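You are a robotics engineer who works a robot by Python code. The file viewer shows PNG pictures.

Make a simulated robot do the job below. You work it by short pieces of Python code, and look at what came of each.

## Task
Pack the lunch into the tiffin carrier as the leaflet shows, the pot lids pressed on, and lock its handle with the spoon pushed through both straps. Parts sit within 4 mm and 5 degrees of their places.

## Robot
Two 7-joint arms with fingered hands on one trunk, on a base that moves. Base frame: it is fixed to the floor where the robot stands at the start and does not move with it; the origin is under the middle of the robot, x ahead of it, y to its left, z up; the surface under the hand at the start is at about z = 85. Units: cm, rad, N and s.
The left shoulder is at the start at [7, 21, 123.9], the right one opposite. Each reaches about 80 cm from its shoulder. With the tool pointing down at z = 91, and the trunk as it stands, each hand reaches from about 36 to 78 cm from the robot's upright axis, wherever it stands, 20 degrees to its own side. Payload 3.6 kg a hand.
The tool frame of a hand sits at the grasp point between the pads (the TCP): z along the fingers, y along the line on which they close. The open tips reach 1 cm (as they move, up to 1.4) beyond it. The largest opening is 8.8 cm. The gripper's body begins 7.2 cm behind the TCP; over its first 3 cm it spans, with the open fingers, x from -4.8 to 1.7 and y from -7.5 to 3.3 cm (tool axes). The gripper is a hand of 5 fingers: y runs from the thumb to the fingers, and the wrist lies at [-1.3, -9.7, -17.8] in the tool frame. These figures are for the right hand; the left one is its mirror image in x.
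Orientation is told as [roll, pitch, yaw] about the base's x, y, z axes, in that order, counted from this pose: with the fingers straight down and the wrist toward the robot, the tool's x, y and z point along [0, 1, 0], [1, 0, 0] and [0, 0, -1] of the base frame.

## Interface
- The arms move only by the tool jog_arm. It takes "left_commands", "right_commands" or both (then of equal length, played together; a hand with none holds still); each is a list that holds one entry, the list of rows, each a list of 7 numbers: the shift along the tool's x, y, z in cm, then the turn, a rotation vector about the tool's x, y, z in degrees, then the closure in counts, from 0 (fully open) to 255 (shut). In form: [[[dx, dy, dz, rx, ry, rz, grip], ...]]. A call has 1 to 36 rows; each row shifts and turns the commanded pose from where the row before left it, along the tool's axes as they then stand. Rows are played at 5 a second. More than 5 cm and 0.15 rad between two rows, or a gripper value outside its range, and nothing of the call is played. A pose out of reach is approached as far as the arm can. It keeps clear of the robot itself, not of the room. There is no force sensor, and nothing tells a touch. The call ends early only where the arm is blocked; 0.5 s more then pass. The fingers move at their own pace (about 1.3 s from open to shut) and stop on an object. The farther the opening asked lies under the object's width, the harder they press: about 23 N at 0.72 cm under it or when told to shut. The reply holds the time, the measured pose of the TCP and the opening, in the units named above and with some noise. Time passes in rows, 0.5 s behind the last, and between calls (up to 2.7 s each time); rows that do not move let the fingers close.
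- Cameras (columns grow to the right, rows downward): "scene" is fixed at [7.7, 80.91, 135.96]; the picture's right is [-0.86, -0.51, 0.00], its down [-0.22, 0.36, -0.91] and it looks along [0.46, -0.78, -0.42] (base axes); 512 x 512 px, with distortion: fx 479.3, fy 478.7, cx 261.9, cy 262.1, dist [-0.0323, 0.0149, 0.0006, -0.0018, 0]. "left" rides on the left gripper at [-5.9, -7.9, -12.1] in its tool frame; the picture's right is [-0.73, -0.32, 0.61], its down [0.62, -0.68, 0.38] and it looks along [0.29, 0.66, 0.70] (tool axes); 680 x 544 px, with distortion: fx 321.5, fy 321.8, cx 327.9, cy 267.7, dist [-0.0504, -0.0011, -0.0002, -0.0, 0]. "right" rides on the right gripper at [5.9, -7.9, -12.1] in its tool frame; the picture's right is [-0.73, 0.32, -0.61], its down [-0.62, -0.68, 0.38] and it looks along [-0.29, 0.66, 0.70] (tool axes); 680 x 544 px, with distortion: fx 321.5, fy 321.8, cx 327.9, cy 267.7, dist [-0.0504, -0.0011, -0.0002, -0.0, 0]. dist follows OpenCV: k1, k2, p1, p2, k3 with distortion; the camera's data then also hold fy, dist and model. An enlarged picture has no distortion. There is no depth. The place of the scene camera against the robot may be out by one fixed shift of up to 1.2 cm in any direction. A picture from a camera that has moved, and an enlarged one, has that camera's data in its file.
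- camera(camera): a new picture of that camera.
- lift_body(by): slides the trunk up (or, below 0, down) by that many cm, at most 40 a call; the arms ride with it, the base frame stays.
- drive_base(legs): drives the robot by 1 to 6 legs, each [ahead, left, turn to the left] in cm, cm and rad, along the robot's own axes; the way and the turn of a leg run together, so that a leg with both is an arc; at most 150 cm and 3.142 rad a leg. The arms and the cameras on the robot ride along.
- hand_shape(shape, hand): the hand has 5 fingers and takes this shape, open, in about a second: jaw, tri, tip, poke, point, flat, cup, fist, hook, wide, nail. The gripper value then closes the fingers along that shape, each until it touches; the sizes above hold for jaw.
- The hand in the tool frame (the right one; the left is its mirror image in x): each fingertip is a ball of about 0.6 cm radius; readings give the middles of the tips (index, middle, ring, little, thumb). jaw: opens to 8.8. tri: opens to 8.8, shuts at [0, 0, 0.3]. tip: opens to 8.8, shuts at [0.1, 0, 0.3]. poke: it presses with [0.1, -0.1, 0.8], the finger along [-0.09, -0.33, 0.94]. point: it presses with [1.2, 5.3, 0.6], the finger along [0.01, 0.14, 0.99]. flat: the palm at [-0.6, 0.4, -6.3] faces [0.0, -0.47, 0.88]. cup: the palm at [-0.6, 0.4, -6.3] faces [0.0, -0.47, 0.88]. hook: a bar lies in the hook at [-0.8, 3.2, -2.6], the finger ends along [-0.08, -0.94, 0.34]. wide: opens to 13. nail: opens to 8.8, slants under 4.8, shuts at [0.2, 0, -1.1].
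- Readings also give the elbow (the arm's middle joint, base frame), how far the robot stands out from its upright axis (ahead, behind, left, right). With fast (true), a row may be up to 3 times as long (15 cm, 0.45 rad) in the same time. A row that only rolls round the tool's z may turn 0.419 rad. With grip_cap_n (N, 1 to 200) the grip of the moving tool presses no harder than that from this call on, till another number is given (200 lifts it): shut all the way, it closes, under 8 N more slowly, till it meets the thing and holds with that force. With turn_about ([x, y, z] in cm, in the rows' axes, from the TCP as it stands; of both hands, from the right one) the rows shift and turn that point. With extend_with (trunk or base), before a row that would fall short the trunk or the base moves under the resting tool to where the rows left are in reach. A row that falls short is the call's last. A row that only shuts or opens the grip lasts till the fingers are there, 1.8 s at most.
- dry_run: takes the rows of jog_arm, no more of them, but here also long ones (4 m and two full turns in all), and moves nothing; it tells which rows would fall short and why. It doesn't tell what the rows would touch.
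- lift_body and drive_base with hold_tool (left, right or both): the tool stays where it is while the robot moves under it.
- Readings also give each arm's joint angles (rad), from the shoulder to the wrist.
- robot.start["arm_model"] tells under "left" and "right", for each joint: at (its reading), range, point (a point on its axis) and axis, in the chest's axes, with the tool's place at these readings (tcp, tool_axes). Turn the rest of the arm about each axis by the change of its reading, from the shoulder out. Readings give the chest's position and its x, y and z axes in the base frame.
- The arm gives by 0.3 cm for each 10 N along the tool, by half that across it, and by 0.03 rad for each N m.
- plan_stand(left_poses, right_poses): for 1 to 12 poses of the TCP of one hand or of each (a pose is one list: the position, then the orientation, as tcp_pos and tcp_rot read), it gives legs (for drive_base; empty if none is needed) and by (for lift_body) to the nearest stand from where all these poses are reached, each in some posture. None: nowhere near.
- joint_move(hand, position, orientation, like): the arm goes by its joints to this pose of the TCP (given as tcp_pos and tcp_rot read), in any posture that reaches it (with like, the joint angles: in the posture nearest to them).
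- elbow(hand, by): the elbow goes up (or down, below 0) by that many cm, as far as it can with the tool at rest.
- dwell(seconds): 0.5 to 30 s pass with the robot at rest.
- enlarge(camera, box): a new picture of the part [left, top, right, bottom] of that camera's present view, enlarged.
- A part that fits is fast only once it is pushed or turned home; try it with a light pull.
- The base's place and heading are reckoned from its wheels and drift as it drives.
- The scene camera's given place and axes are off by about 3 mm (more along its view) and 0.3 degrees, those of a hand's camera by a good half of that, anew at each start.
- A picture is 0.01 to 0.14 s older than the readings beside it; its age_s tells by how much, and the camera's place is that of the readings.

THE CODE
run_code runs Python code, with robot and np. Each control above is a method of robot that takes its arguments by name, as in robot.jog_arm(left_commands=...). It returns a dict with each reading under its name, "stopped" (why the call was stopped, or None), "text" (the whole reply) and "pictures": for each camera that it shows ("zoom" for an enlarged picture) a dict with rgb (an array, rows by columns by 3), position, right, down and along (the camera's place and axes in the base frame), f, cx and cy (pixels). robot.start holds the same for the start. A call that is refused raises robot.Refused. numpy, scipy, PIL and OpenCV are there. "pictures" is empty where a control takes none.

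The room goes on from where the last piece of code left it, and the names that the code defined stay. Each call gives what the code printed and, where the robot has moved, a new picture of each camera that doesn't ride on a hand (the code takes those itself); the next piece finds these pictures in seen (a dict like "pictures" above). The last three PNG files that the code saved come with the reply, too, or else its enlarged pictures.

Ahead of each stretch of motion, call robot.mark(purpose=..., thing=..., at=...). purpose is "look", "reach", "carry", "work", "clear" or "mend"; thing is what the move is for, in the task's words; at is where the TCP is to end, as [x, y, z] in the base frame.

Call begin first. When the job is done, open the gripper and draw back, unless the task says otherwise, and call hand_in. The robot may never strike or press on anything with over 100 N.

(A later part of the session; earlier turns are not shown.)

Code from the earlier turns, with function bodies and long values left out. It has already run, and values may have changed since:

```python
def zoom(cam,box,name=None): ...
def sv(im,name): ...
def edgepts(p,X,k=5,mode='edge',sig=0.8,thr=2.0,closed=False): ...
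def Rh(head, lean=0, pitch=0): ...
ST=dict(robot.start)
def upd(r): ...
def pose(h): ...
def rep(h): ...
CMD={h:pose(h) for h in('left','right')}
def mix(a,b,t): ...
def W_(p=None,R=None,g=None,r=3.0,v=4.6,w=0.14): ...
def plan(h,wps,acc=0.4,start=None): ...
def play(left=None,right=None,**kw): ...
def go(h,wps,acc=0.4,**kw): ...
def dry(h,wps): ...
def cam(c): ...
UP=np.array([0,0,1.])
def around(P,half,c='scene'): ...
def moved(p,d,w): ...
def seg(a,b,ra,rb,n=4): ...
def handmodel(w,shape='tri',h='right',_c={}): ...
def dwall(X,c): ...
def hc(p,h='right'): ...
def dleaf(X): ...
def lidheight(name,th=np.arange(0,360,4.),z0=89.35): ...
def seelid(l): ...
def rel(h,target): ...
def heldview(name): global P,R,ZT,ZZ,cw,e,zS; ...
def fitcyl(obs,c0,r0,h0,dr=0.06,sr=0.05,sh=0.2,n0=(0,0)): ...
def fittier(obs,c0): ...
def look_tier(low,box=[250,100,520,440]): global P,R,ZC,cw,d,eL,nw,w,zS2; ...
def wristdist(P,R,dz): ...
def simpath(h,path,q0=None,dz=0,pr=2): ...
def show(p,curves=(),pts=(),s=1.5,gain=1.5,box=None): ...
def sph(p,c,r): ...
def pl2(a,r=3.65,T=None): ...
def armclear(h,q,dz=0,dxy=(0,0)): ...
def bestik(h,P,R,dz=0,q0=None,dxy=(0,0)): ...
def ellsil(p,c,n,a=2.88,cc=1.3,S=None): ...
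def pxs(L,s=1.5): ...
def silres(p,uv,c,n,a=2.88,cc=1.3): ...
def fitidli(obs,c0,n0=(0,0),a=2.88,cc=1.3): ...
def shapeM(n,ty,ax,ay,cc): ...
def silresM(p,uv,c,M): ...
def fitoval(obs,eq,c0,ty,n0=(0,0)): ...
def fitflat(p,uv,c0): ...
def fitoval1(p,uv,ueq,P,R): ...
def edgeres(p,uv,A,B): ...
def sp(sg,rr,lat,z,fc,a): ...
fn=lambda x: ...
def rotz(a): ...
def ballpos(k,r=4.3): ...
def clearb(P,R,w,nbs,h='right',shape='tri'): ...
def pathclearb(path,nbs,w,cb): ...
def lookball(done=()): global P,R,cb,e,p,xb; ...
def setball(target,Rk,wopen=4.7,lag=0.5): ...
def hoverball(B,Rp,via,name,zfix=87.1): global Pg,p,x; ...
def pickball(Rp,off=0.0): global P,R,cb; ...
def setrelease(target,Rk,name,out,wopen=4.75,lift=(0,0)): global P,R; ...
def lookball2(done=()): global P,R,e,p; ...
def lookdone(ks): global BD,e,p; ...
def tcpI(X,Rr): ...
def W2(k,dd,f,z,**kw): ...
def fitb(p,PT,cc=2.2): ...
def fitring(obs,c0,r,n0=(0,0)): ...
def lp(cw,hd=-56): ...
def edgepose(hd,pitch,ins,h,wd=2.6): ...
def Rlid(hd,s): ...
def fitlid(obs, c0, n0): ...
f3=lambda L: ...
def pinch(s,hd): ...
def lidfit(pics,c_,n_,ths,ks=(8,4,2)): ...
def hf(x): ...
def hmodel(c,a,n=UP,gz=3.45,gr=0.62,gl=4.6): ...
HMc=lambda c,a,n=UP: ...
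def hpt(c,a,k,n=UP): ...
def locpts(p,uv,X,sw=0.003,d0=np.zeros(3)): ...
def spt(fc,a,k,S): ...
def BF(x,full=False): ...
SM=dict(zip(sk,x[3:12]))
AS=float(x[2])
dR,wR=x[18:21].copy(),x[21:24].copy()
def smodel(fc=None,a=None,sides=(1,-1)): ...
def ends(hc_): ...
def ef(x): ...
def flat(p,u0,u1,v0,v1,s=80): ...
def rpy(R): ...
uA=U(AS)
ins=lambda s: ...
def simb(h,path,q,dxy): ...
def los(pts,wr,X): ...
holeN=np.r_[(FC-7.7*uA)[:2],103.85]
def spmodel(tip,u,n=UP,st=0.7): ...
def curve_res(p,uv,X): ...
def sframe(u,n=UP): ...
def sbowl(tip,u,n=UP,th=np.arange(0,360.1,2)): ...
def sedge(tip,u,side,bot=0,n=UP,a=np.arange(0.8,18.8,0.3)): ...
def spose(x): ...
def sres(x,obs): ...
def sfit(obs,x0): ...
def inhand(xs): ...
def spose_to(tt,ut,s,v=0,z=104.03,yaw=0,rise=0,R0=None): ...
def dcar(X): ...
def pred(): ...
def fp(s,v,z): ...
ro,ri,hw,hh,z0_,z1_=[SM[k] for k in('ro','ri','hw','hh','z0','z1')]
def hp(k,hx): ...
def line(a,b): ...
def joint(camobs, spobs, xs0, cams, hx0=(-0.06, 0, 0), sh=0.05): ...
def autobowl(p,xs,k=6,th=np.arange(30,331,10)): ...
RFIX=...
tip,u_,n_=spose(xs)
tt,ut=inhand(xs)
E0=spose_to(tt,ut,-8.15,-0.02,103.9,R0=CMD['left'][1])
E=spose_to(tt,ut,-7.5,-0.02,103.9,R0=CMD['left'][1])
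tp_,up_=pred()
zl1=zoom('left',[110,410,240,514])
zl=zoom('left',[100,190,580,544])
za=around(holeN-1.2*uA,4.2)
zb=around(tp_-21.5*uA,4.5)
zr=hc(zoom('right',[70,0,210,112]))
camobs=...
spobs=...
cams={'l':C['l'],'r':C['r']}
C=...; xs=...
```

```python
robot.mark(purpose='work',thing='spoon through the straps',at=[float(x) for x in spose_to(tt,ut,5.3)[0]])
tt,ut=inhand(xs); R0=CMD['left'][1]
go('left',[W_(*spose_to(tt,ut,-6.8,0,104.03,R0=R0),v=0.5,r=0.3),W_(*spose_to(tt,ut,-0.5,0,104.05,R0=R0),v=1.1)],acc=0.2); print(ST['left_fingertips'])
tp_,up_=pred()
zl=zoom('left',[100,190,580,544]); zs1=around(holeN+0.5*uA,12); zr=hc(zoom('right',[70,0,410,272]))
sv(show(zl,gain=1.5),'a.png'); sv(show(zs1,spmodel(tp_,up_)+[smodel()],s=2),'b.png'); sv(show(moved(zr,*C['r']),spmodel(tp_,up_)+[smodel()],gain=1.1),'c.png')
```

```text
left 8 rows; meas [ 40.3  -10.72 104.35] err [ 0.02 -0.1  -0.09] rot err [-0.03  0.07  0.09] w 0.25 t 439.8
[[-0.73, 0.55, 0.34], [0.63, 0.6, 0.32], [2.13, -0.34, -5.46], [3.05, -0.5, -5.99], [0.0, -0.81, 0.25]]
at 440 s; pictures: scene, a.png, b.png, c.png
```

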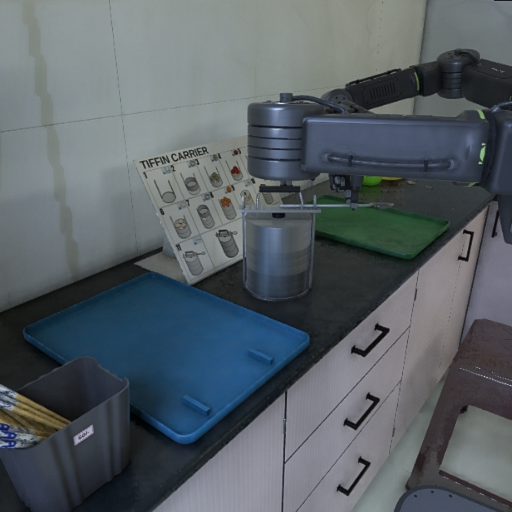

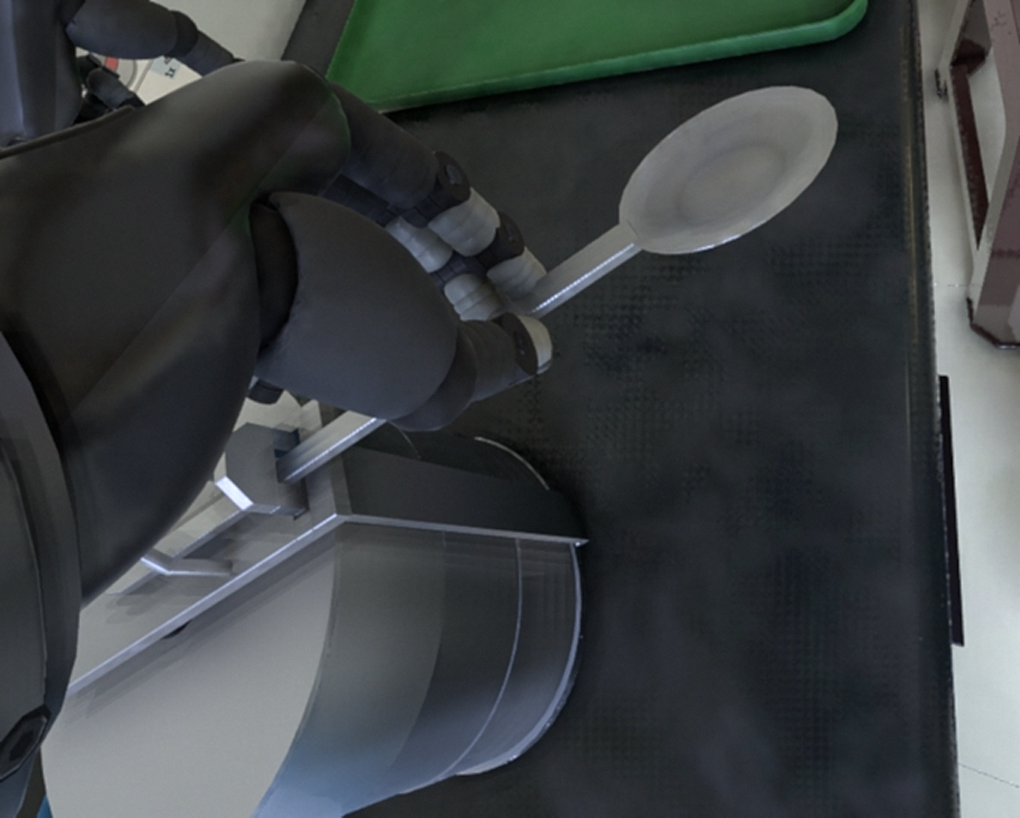

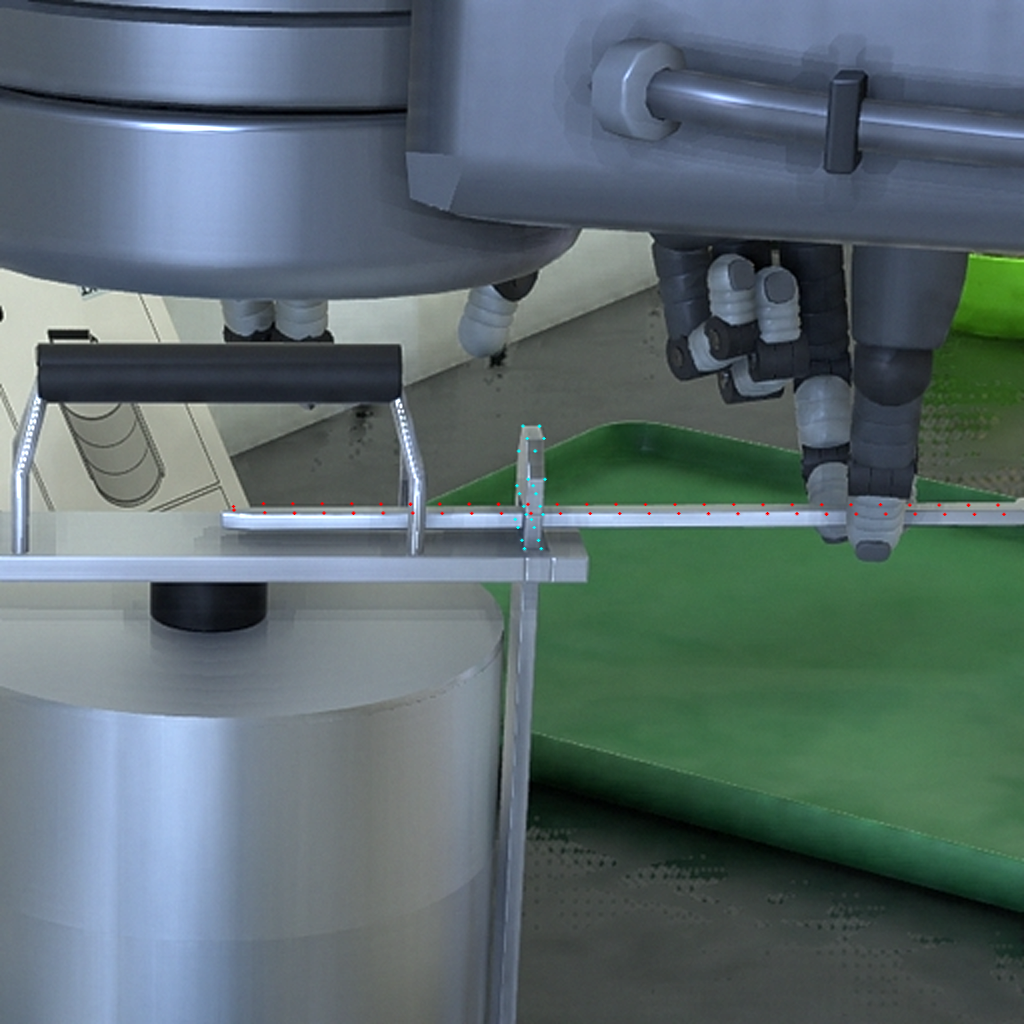

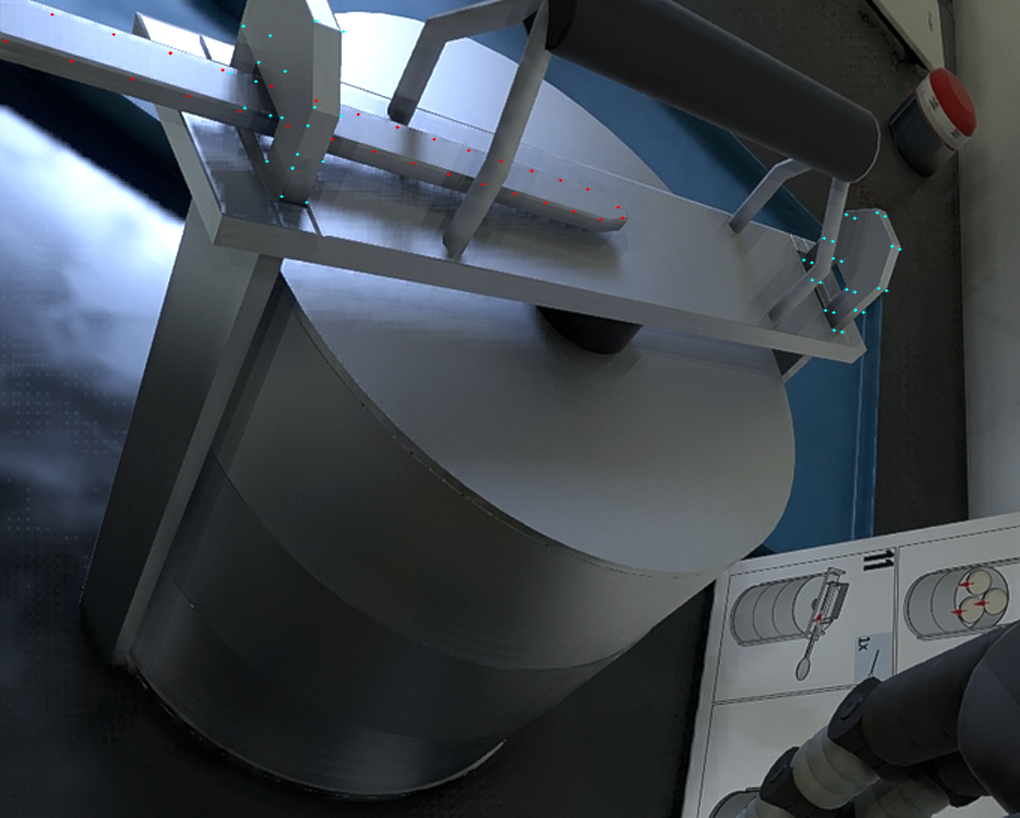

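```python
zl1=zoom('left',[140,360,310,496]); za=around(fp(-4.2,0,104),5.2); zb=around(tp_-21.3*uA,4.5); zr=hc(zoom('right',[130,0,340,168]))
sv(show(zl1,gain=1.6),'a.png'); sv(show(za,s=2),'b.png'); sv(show(zr,gain=1.4),'c.png')
```

```text
at 440 s; pictures: a.png, b.png, c.png
```

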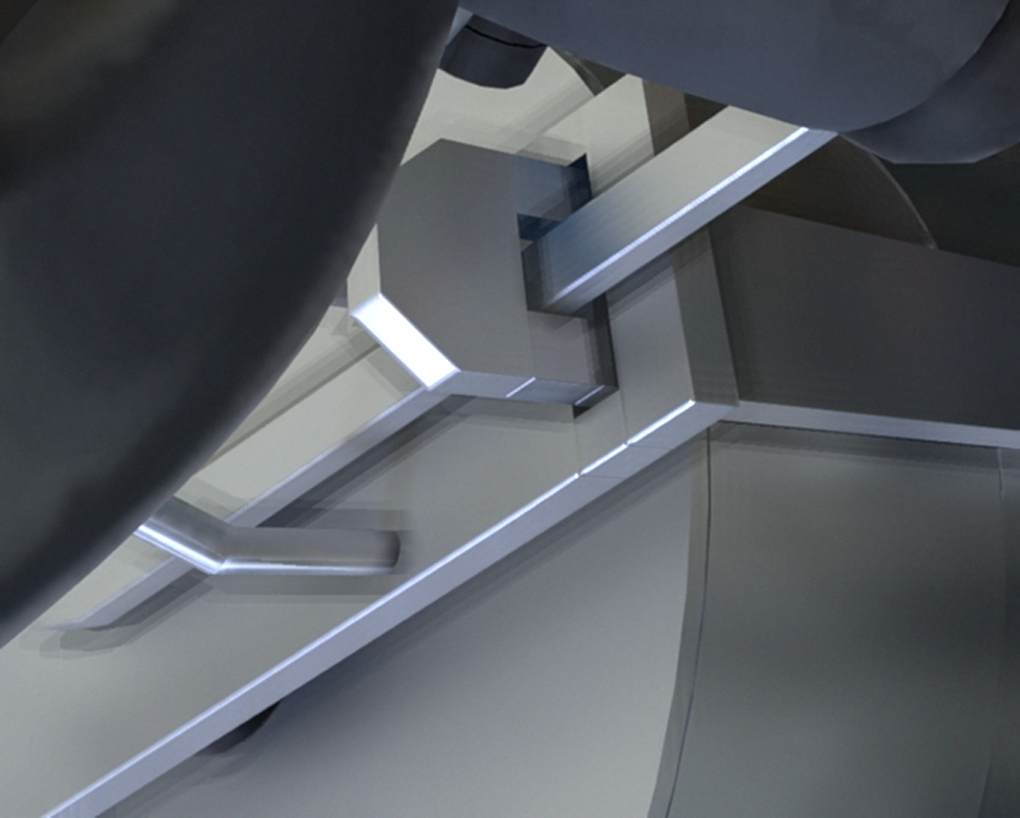

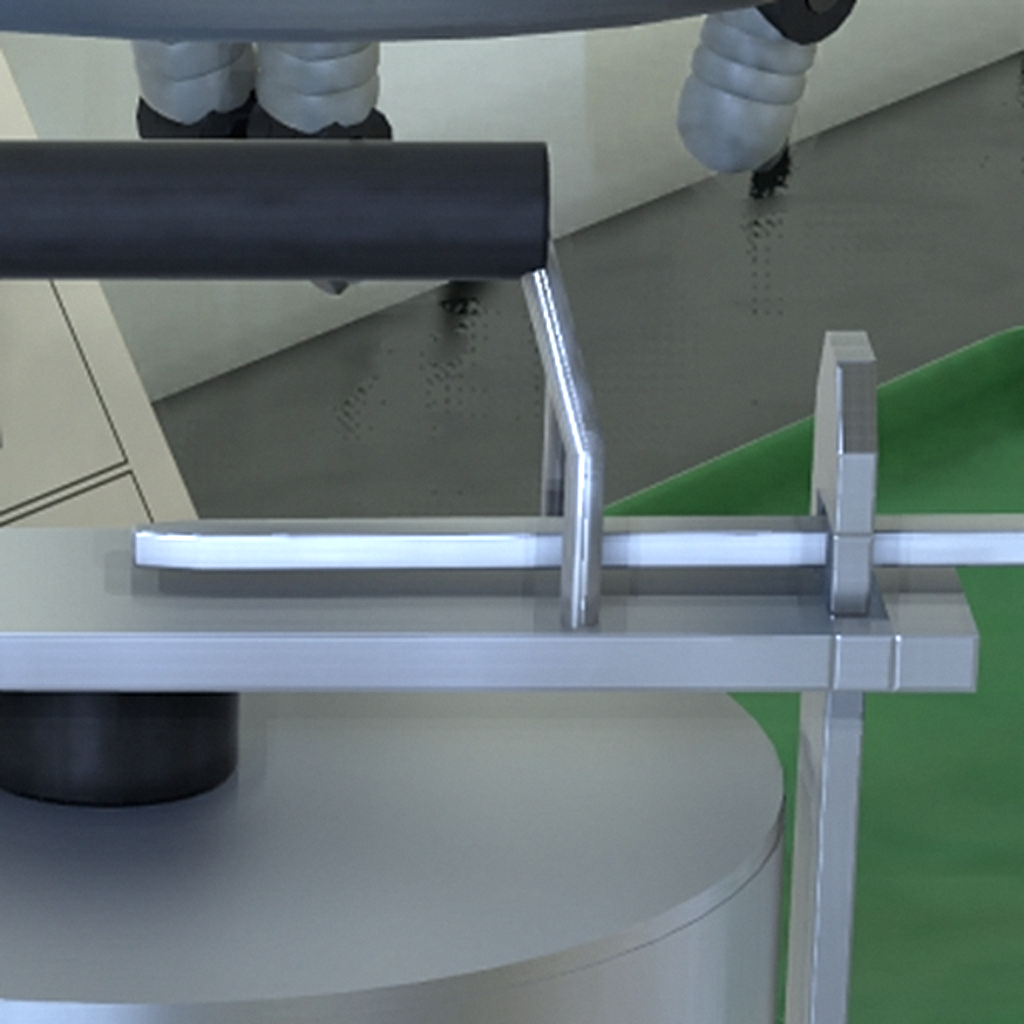

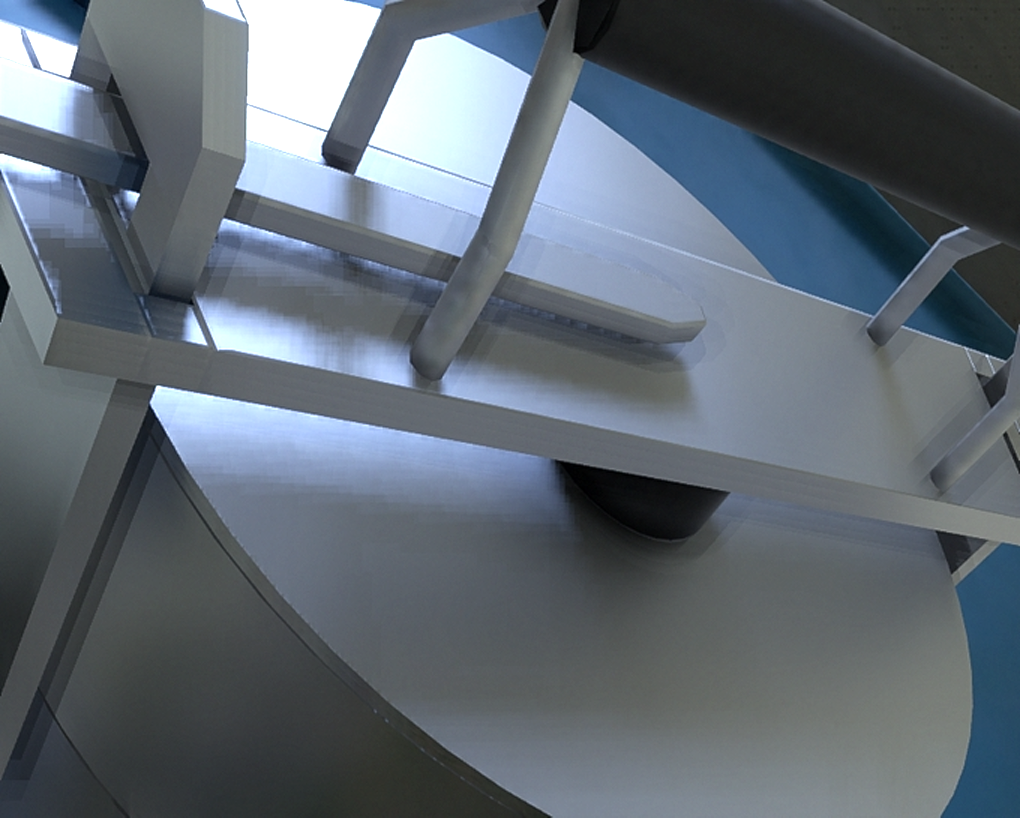

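```python
tw,zt_,zs_=SM['tw'],SM['zt'],SM['zs']
camobs=[('l',zl1,'pt',pxs([(517,213),(527,310),(534,378),(507,397),(461,371),(432,390),(381,292),(351,314),(441,139)]),[fp(-ro,-hh,z1_),fp(-ro,hh,z1_),fp(-ro,hw,z1_),fp(-ri,hw,z1_),fp(-ro,hw,zs_),fp(-ri,hw,zs_),fp(-ro,tw,zt_),fp(-ri,tw,zt_),fp(-ro,-hw,zs_)]),
('l',zl1,'h',pxs([(693,401),(739,404),(626,444),(577,475),(619,388),(574,417),(586,153)]),[('L',-1,'W',1),('L',-1,'W',1,1),('So',-1,'W',1),('Si',-1,'W',1),('So',-1,'Sw',1),('Si',-1,'Sw',1),('So',-1,'Sw',-1)]),
('l',zl1,'c',pxs([(745,402),(1015,428)]),line(fp(-ro,hw,85),fp(-ro,hw,105))),('l',zl1,'c',pxs([(745,205),(1015,266)]),line(fp(-ro,-hw,85),fp(-ro,-hw,105))),('l',zl1,'c',pxs([(47,814),(300,650)]),line(fp(-8,1.73,103.42),fp(8,1.73,103.41))),
('s',za,'h',pxs([(978,634),(894,635),(835,635)],2),[('L',-1,'W',1),('So',-1,'W',1),('Si',-1,'W',1)]),
('r',zr,'pt',pxs([(205,8),(247,24),(202,149),(245,160)]),[fp(-ro,-tw,zt_),fp(-ri,-tw,zt_),fp(-ro,-hw,zs_),fp(-ri,-hw,zs_)]),('r',zr,'h',pxs([(58,316),(45,363),(967,349)]),[('L',-1,'W',-1),('L',-1,'W',-1,1),('Si',1,'W',1)]),('r',zr,'c',pxs([(300,364),(1015,517)]),line(fp(-8,-1.69,103.42),fp(8,-1.69,103.41))),('r',zr,'c',pxs([(260,108),(800,290)]),line(fp(-8,1.73,103.42),fp(8,1.73,103.41)))]
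spobs=[('s',za,'pt',pxs([(134,533),(134,566)],2),[(0,.13,0),(0,.13,-.37)]),('s',za,'e',pxs([(300,519),(1020,514)],2),-1,0),('s',za,'e',pxs([(300,536),(1020,532)],2),1,0),('s',za,'e',pxs([(300,569),(1020,564)],2),1,1),
('l',zl1,'pt',pxs([(46,628),(79,621)]),[(0,.13,0),(-.72,.35,0)]),('l',zl1,'e',pxs([(570,290),(804,129),(300,469),(415,392)]),1,0),('l',zl1,'e',pxs([(560,222),(728,108)]),-1,0),('l',zl1,'e',pxs([(640,268),(835,134),(330,477)]),1,1),
('r',zr,'pt',pxs([(705,321),(668,322),(657,343)]),[(0,-.13,0),(-.72,-.35,0),(-.72,-.35,-.37)]),('r',zr,'e',pxs([(0,116),(240,189),(450,254)]),-1,0),('r',zr,'e',pxs([(0,151),(230,219),(440,280)]),-1,1),('r',zr,'e',pxs([(0,59),(330,165)]),1,0)]
cams={'l':C['l'],'r':C['r']}
xs,C,hx=joint(camobs,spobs,np.r_[tp_+0.2*uA,AS,0,3],cams)
for k in (8,4):
    xs,C,hx=joint(camobs,spobs+[('l',zl,'bowl',autobowl(moved(zl,*C['l']),xs,k)),('s',zb,'bowl',autobowl(zb,xs,k,np.r_[np.arange(120,331,10)]))],xs,cams)
tt,ut=inhand(xs); P_,R_=spose_to(tt,ut,5.0,0,103.85,R0=CMD['left'][1]); eH=spose(xs)[0]-15.4*uA-0.185*UP-(CMD['left'][0]+CMD['left'][1]@[0,0,0.3]); print('hand offset',eH)
for n,A in handmodel(0.3,'tri','left').items():
    X=P_+eH+A[:,:3]@R_.T; print(n,'%.2f'%(dcar(X)-A[:,3]).min(),end='; ')
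print()
for hd_ in (80,95,110):
  for pt_ in (35,42):
    Rr=Rh(hd_,0,pt_); Pr=fp(2,-0.15,104.5)-Rr@[1.2,5.2,0.0]; b_=bestik('right',Pr,Rr); print(hd_,pt_,Pr,b_)
```

```text
tip s -0.23 v 0.09 ztop 103.97 | yaw -0.00 rise -0.82 roll 2.3 | sd [0.02 0.02 0.02 0.12 0.14 1.29] handle [-0.08  0.02  0.04] rms 0.91 max 3.5
l [-0.26 -0.04 -0.1 ] [0.06 0.09 0.25]
r [-0.04 -0.25  0.01] [ 0.01  0.14 -0.04]
tip s -0.22 v 0.09 ztop 104.00 | yaw -0.03 rise -0.55 roll 3.6 | sd [0.02 0.01 0.01 0.1  0.07 0.48] handle [-0.08  0.02  0.03] rms 0.80 max 3.2
l [-0.31 -0.03 -0.1 ] [ 0.07 -0.01  0.19]
r [-0.04 -0.28  0.05] [-0.05  0.07  0.01]
tip s -0.22 v 0.09 ztop 104.00 | yaw -0.02 rise -0.53 roll 3.7 | sd [0.02 0.01 0.01 0.1  0.07 0.46] handle [-0.08  0.02  0.03] rms 0.79 max 3.3
l [-0.31 -0.03 -0.11] [ 0.07 -0.03  0.2 ]
r [-0.04 -0.28  0.06] [-0.06  0.06  0.02]
hand offset [-0.22  0.02 -0.33]
flange 6.71; wrist 11.59; palm 1.20; thumb 1.01; index 1.76; middle 0.36; ring -0.06; little 0.21; cam 11.99; 
80 35 [ 55.7   -6.15 101.52] (array([ 1.19,  0.7 , -1.41,  1.39,  2.55, -0.7 , -1.42]), np.float64(0.309234769043258))
80 42 [ 55.77  -5.76 101.02] (array([ 1.07,  0.67, -1.3 ,  1.35,  2.64, -0.74, -1.57]), np.float64(0.22315923991409425))
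95 35 [ 56.82  -5.88 101.52] (array([ 1.25,  0.5 , -1.44,  1.  ,  2.65, -1.13, -1.61]), np.float64(0.21363560322996644))
95 42 [ 56.79  -5.49 101.02] (array([ 1.14,  0.46, -1.27,  0.93,  2.63, -1.2 , -1.66]), np.float64(0.21397064385032394))
110 35 [ 57.84  -5.34 101.52] None
110 42 [ 57.71  -4.97 101.02] None
at 440 s; pictures: none, as the robot has not moved
```

```python
E=spose_to(tt,ut,4.15,0,103.86,R0=CMD['left'][1])
go('left',[W_(*E,v=0.9)],acc=0.2); print(ST['left_fingertips'])
tp_,up_=pred()
zl1=zoom('left',[160,320,400,512]); zs1=around(fp(-6,0,104.5),13); zr=hc(zoom('right',[70,0,410,272]))
sv(show(zl1,gain=1.5),'a.png'); sv(show(zs1,spmodel(tp_,up_)+[smodel()],s=2),'b.png'); sv(show(moved(zr,*C['r']),spmodel(tp_,up_)+[smodel()],gain=1.1),'c.png')
```

```text
left 6 rows; meas [ 44.07  -8.57 104.21] err [ 0.01 -0.12  0.05] rot err [-0.23  0.17  0.07] w 0.25 t 441.3
[[-0.73, 0.55, 0.34], [0.63, 0.6, 0.32], [2.13, -0.34, -5.46], [3.05, -0.5, -5.99], [0.0, -0.81, 0.25]]
at 441 s; pictures: scene, a.png, b.png, c.png
```

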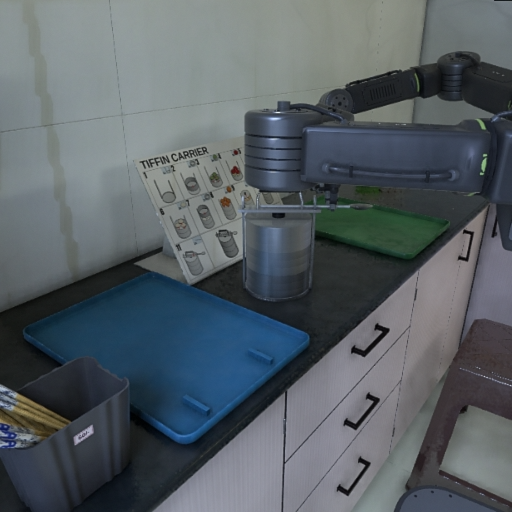

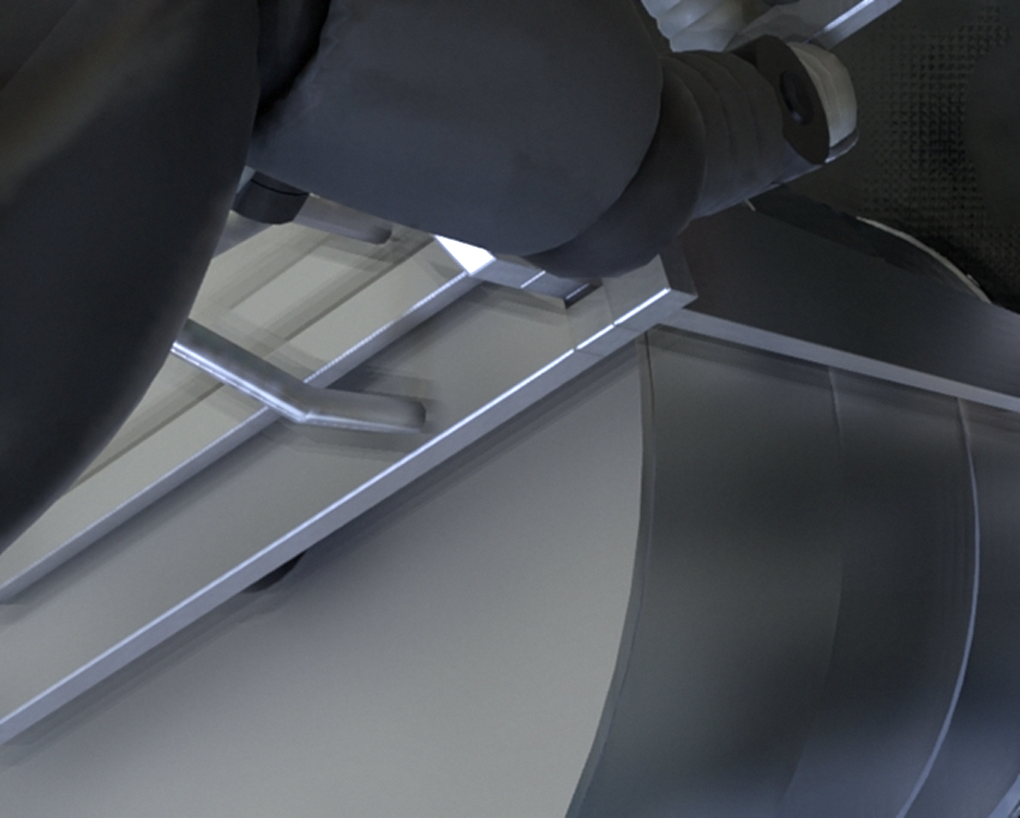

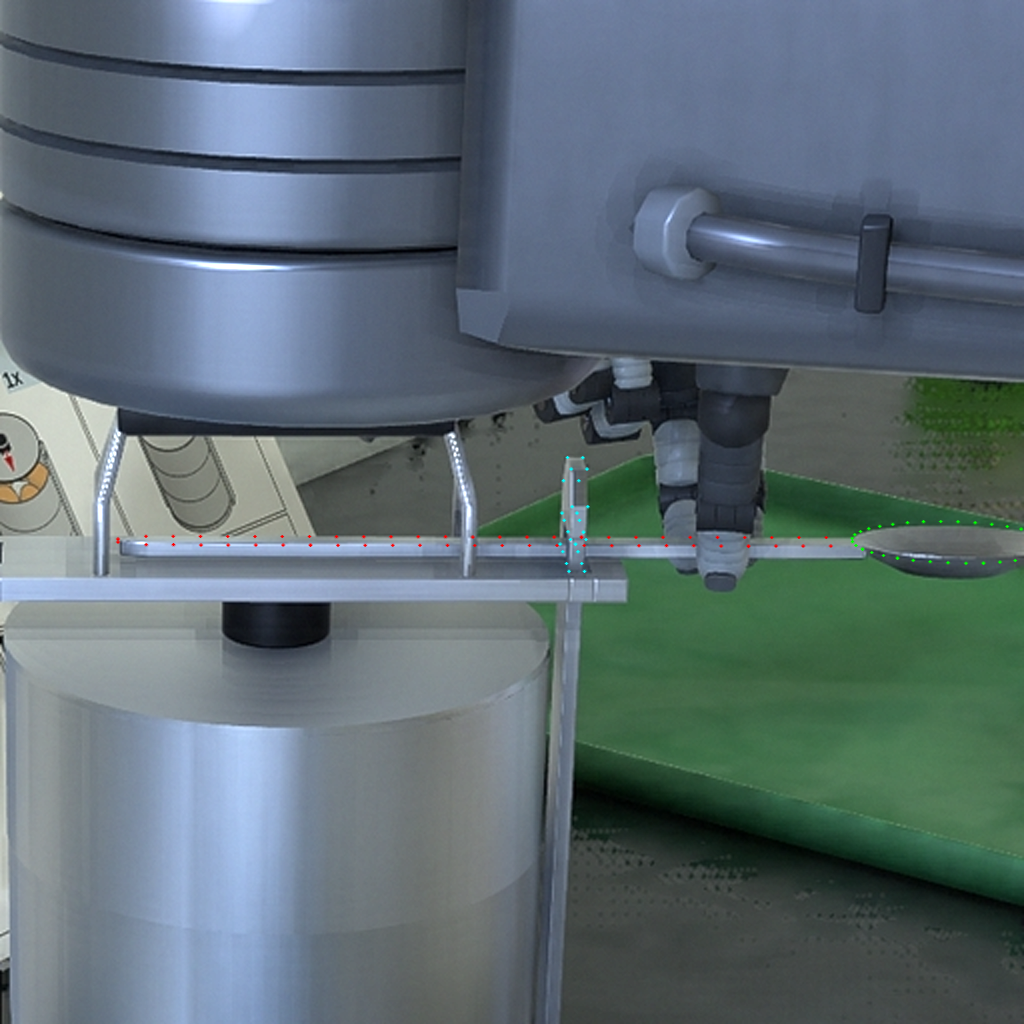

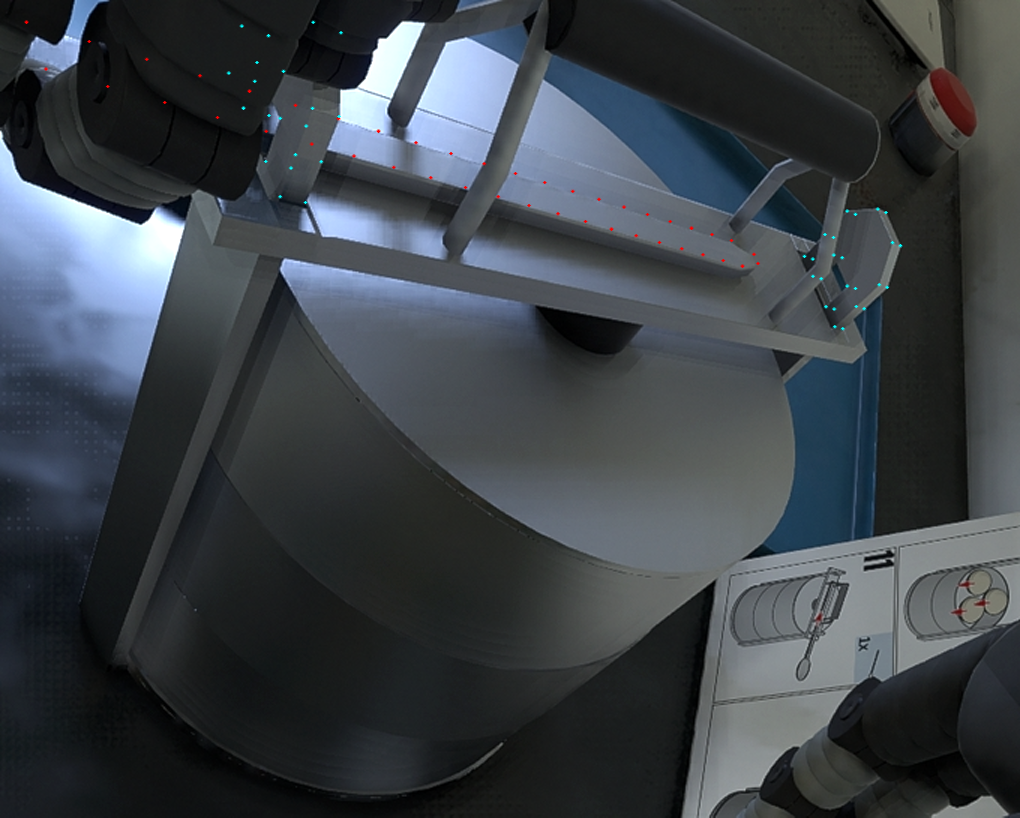

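```python
robot.mark(purpose='reach',thing='spoon (keep its shaft down for the regrip)',at=[56.2,-6.0,101.5])
r=upd(robot.hand_shape(shape='point',hand='right')); print(ST['right_fingertips'],ST['right_grip_width']); rep('right')
pr=hc(cam('right')); sv(show(pr),'a.png'); pl=cam('left'); sv(show(pl),'b.png')
```

```text
[[1.22, 5.58, -0.17], [-0.86, -0.62, -4.21], [-2.13, -0.95, -4.77], [-3.21, -0.87, -5.0], [1.66, 2.82, -2.29]] 0.0
right pos [ 56.92 -18.81 103.86] rpy [-5.61  1.83 61.88] w 0.0 q [ 1.84  0.81 -2.    1.6   1.94 -0.73 -0.49] elb [ 28.63 -43.38 128.19] t 442.9
at 443 s; pictures: scene, a.png, b.png
```

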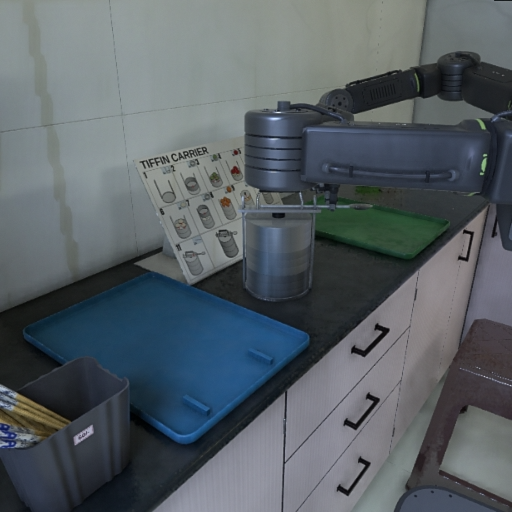

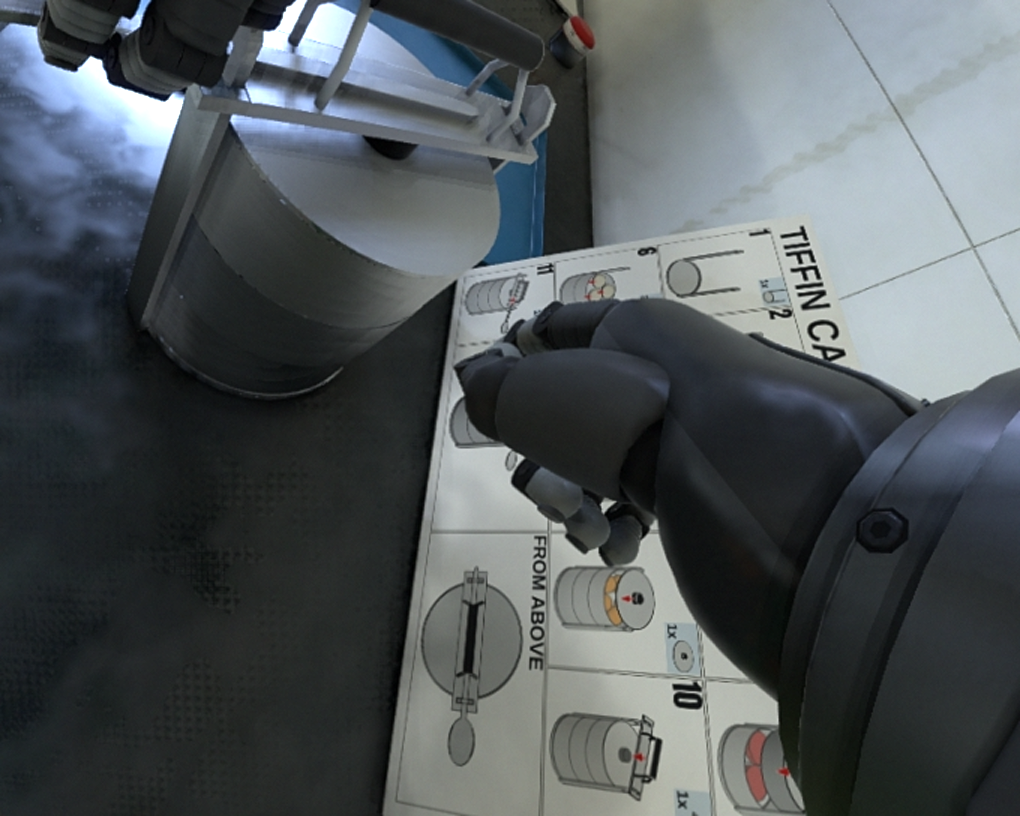

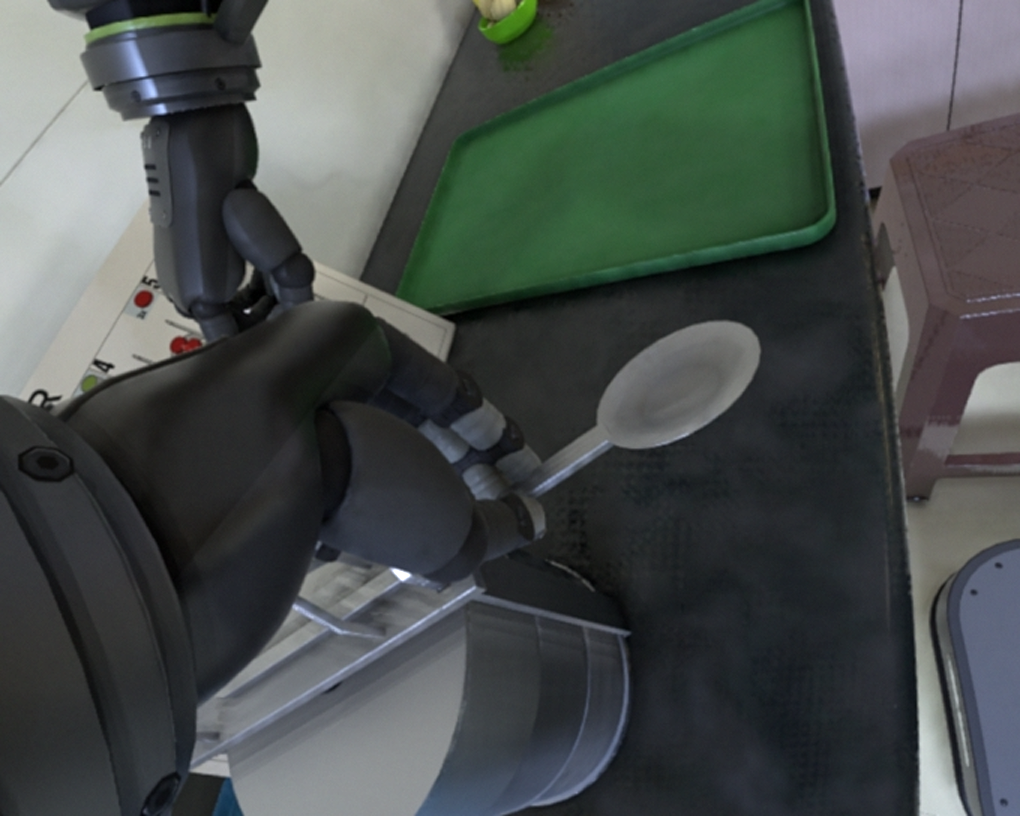

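```python
FT=np.array([1.22,5.58,-0.17]); eR=np.array([0.0,-0.25,-0.1])
Rr=Rh(97,0,34)
def rp(s,v,z,R_=None): 
    R_=Rr if R_ is None else R_; return fp(s,v,z)-eR-R_@FT,R_
print(CMD['right'][0],pose('right')[0])
wpr=[W_(*rp(1.3,-3.6,105.2),v=2.5,w=0.12)]
pr_=plan('right',wpr,0.3); q=simpath('right',pr_)
PM=np.array(seg(np.array([0.9,4.2,-8.]),FT,0.9,0.62,8)+seg(np.array([0.2,-3,-7.5]),np.array([1.3,-1.2,-3.3]),1.4,1.0,4)+seg(np.array([1.3,-1.2,-3.3]),np.array([1.6,1.1,-2.2]),1.0,0.8,3)+seg(np.array([1.6,1.1,-2.2]),np.array([1.66,2.82,-2.29]),0.8,0.62,3)+[[x_,y_,z_,0.8] for x_ in(-0.9,-2.2,-3.6) for y_,z_ in((2.2,-3.0),(0.2,-2.6),(-0.8,-4.5))])
for P_,R_,g in pr_: print(P_,'%.1f'%(dcar(P_+eR+PM[:,:3]@R_.T)-PM[:,3]).min(),'leaf %.1f'%dleaf(P_+PM[:,:3]@R_.T).min())
r_=dry('right',wpr+[W_(*rp(1.5,-0.2,104.55))])
```

```text
[ 57.  -18.5 104. ] [ 56.92 -18.81 103.86]
[ 57.03 -18.24 103.95] err 0.00 q [ 1.82  0.8  -1.99  1.58  1.96 -0.73 -0.52] elbow [ 29.09 -43.   128.15]
[ 57.24 -16.66 103.61] err 0.00 q [ 1.71  0.8  -1.87  1.51  2.12 -0.75 -0.76] elbow [ 29.45 -42.98 125.88]
[ 57.53 -14.38 103.13] err 0.00 q [ 1.55  0.76 -1.71  1.38  2.34 -0.84 -1.08] elbow [ 30.33 -42.04 122.56]
[ 57.82 -12.1  102.66] err 0.00 q [ 1.42  0.68 -1.57  1.2   2.51 -0.99 -1.36] elbow [ 31.62 -39.85 119.48]
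[ 58.09 -10.   102.22] err 0.00 q [ 1.33  0.55 -1.47  0.97  2.62 -1.19 -1.56] elbow [ 33.14 -36.42 117.11]
[ 58.2   -9.16 102.04] err 0.00 q [ 1.31  0.48 -1.44  0.85  2.66 -1.29 -1.64] elbow [ 33.84 -34.5  116.34]
[ 57.03 -18.24 103.95] 4.4 leaf 16.3
[ 57.11 -17.63 103.82] 3.9 leaf 16.2
[ 57.24 -16.66 103.61] 3.2 leaf 16.2
[ 57.38 -15.52 103.37] 2.7 leaf 16.0
[ 57.53 -14.38 103.13] 2.5 leaf 15.8
[ 57.67 -13.24 102.9 ] 2.7 leaf 15.5
[ 57.82 -12.1  102.66] 2.8 leaf 15.3
[ 57.96 -10.96 102.42] 2.7 leaf 15.1
[ 58.09 -10.   102.22] 2.0 leaf 14.9
[ 58.16  -9.4  102.09] 1.6 leaf 14.8
[ 58.2   -9.16 102.04] 1.5 leaf 14.7
11 x 1 every row is in reach
right fingertips at the last pose, as now bent (base frame): [[54.6, -2.0, 104.7], [57.5, -9.1, 104.6], [58.9, -9.4, 104.7], [60.0, -9.4, 105.0], [54.7, -5.5, 104.8]]
at 443 s; pictures: scene
```

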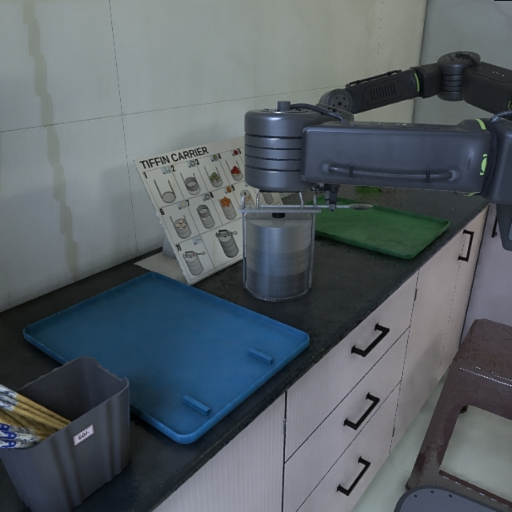

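```python
CMD['right']=(np.array([56.95,-18.78,103.87]),CMD['right'][1]); eR=np.array([-0.05,-0.28,-0.1]); Rr=Rh(92,0,35)
go('right',[W_(*rp(1.3,-3.4,105.2),v=2.5,w=0.12)],acc=0.3); rep('right'); print(ST['right_fingertips'])
P,R=pose('right'); ft=P+eR+R@FT
pr=hc(cam('right')); sv(show(pr,[smodel(),sph(pr,ft,0.6)]),'a.png')
zs1=around(fp(0,0,104.5),7); sv(show(zs1,[sph(zs1,ft,0.6)],s=2),'b.png')
zl1=zoom('left',[100,340,350,540]); sv(show(zl1,gain=1.5),'c.png')
```

```text
right 10 rows; meas [ 57.71  -8.96 101.98] err [-0.04  0.08  0.02] rot err [0.28 0.38 0.22] w 0.0 t 446.4
right pos [ 57.71  -8.96 101.98] rpy [  0.46 -35.29  91.96] w 0.0 q [ 1.2   0.56 -1.28  1.03  2.53 -1.16 -1.53] elb [ 31.9  -36.78 114.77] t 446.4
[[1.18, 5.29, -0.03], [-0.77, -0.54, -4.75], [-2.15, -0.85, -5.28], [-3.16, -0.79, -5.56], [1.46, 2.58, -2.25]]
at 446 s; pictures: scene, a.png, b.png, c.png
```

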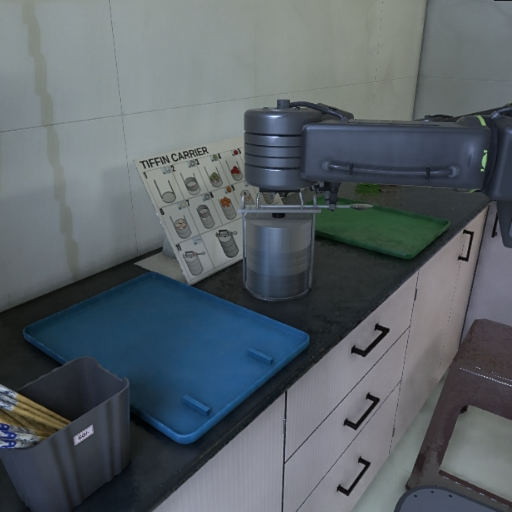

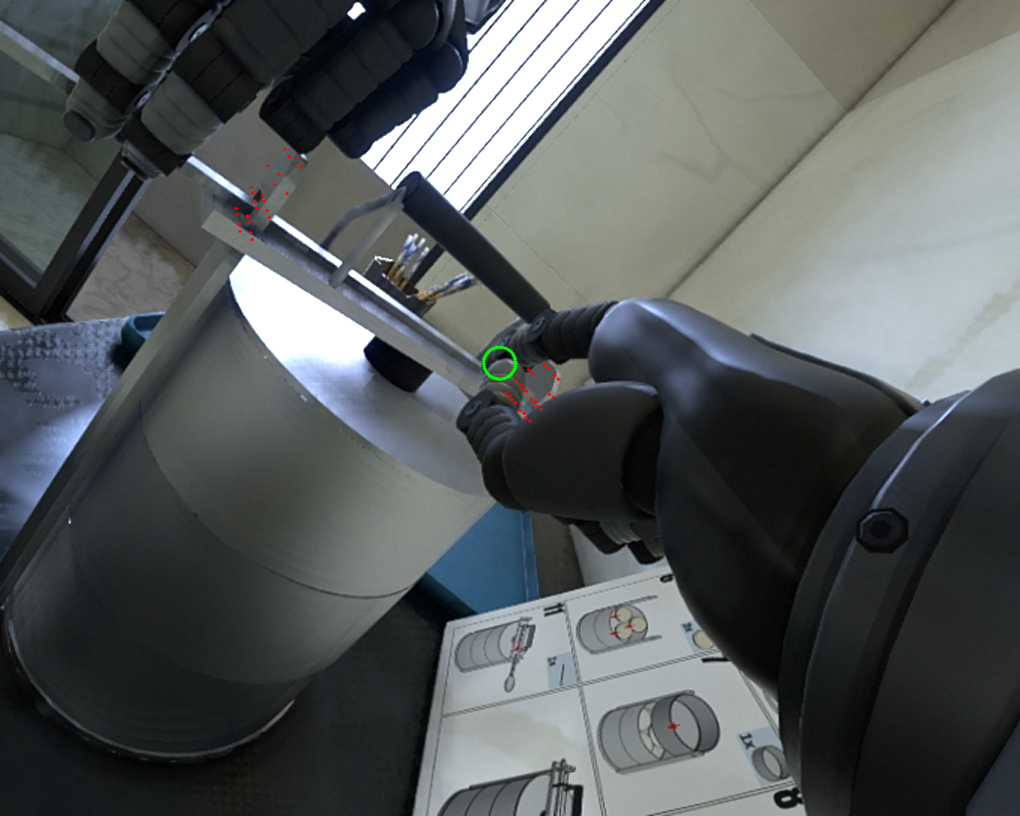

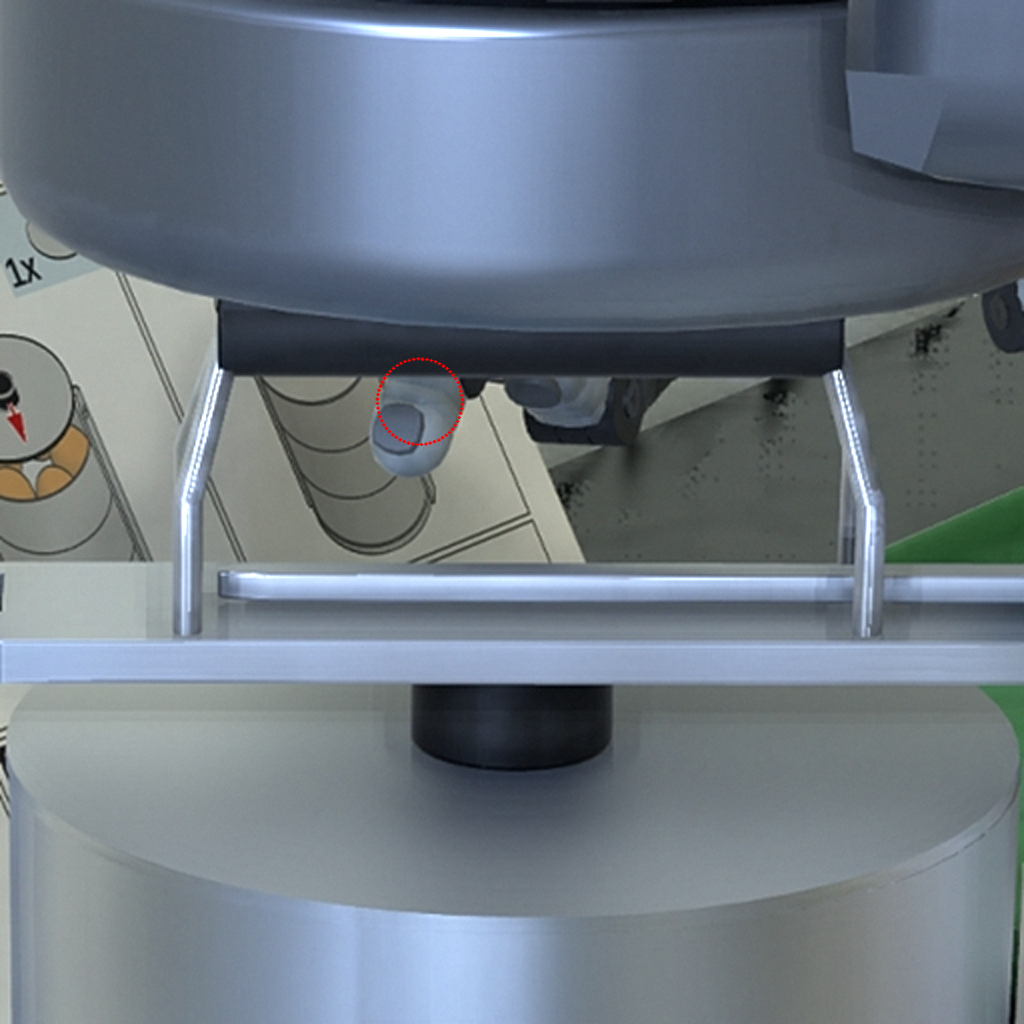

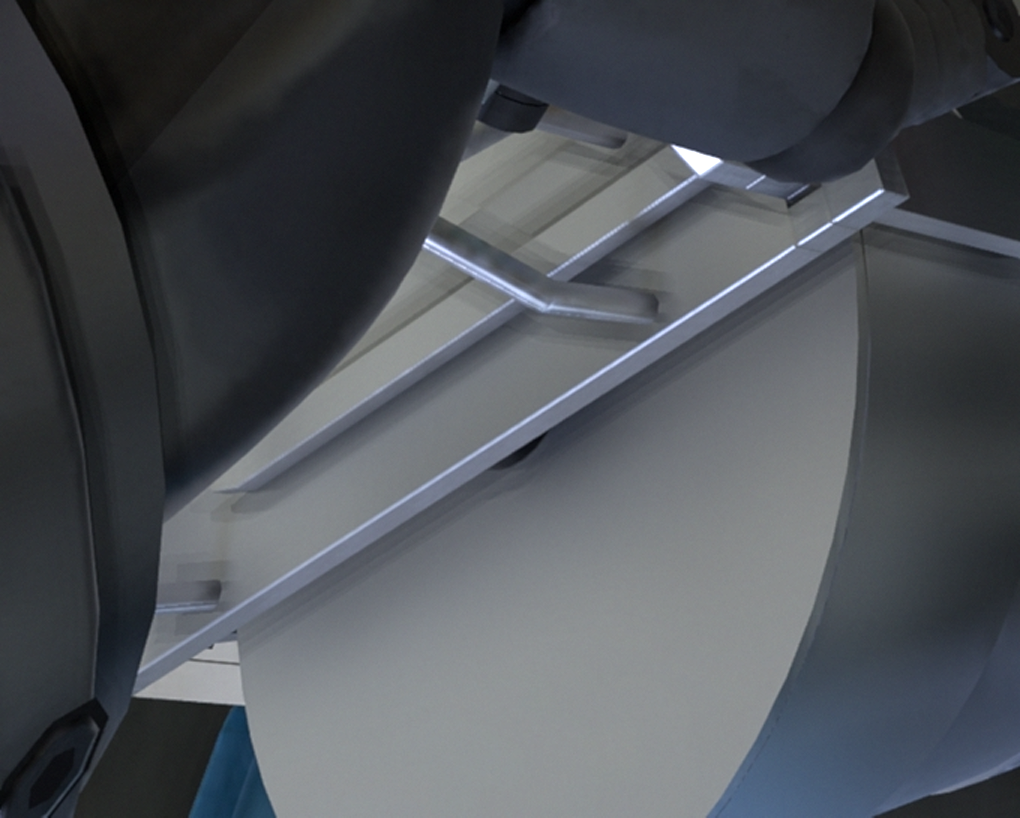

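```python
zr=hc(zoom('right',[120,80,400,304])); sv(show(zr,gain=1.5),'a.png'); zr2=hc(zoom('right',[290,195,400,283])); sv(show(zr2,gain=2.2),'b.png')
```

```text
at 446 s; pictures: a.png, b.png
```

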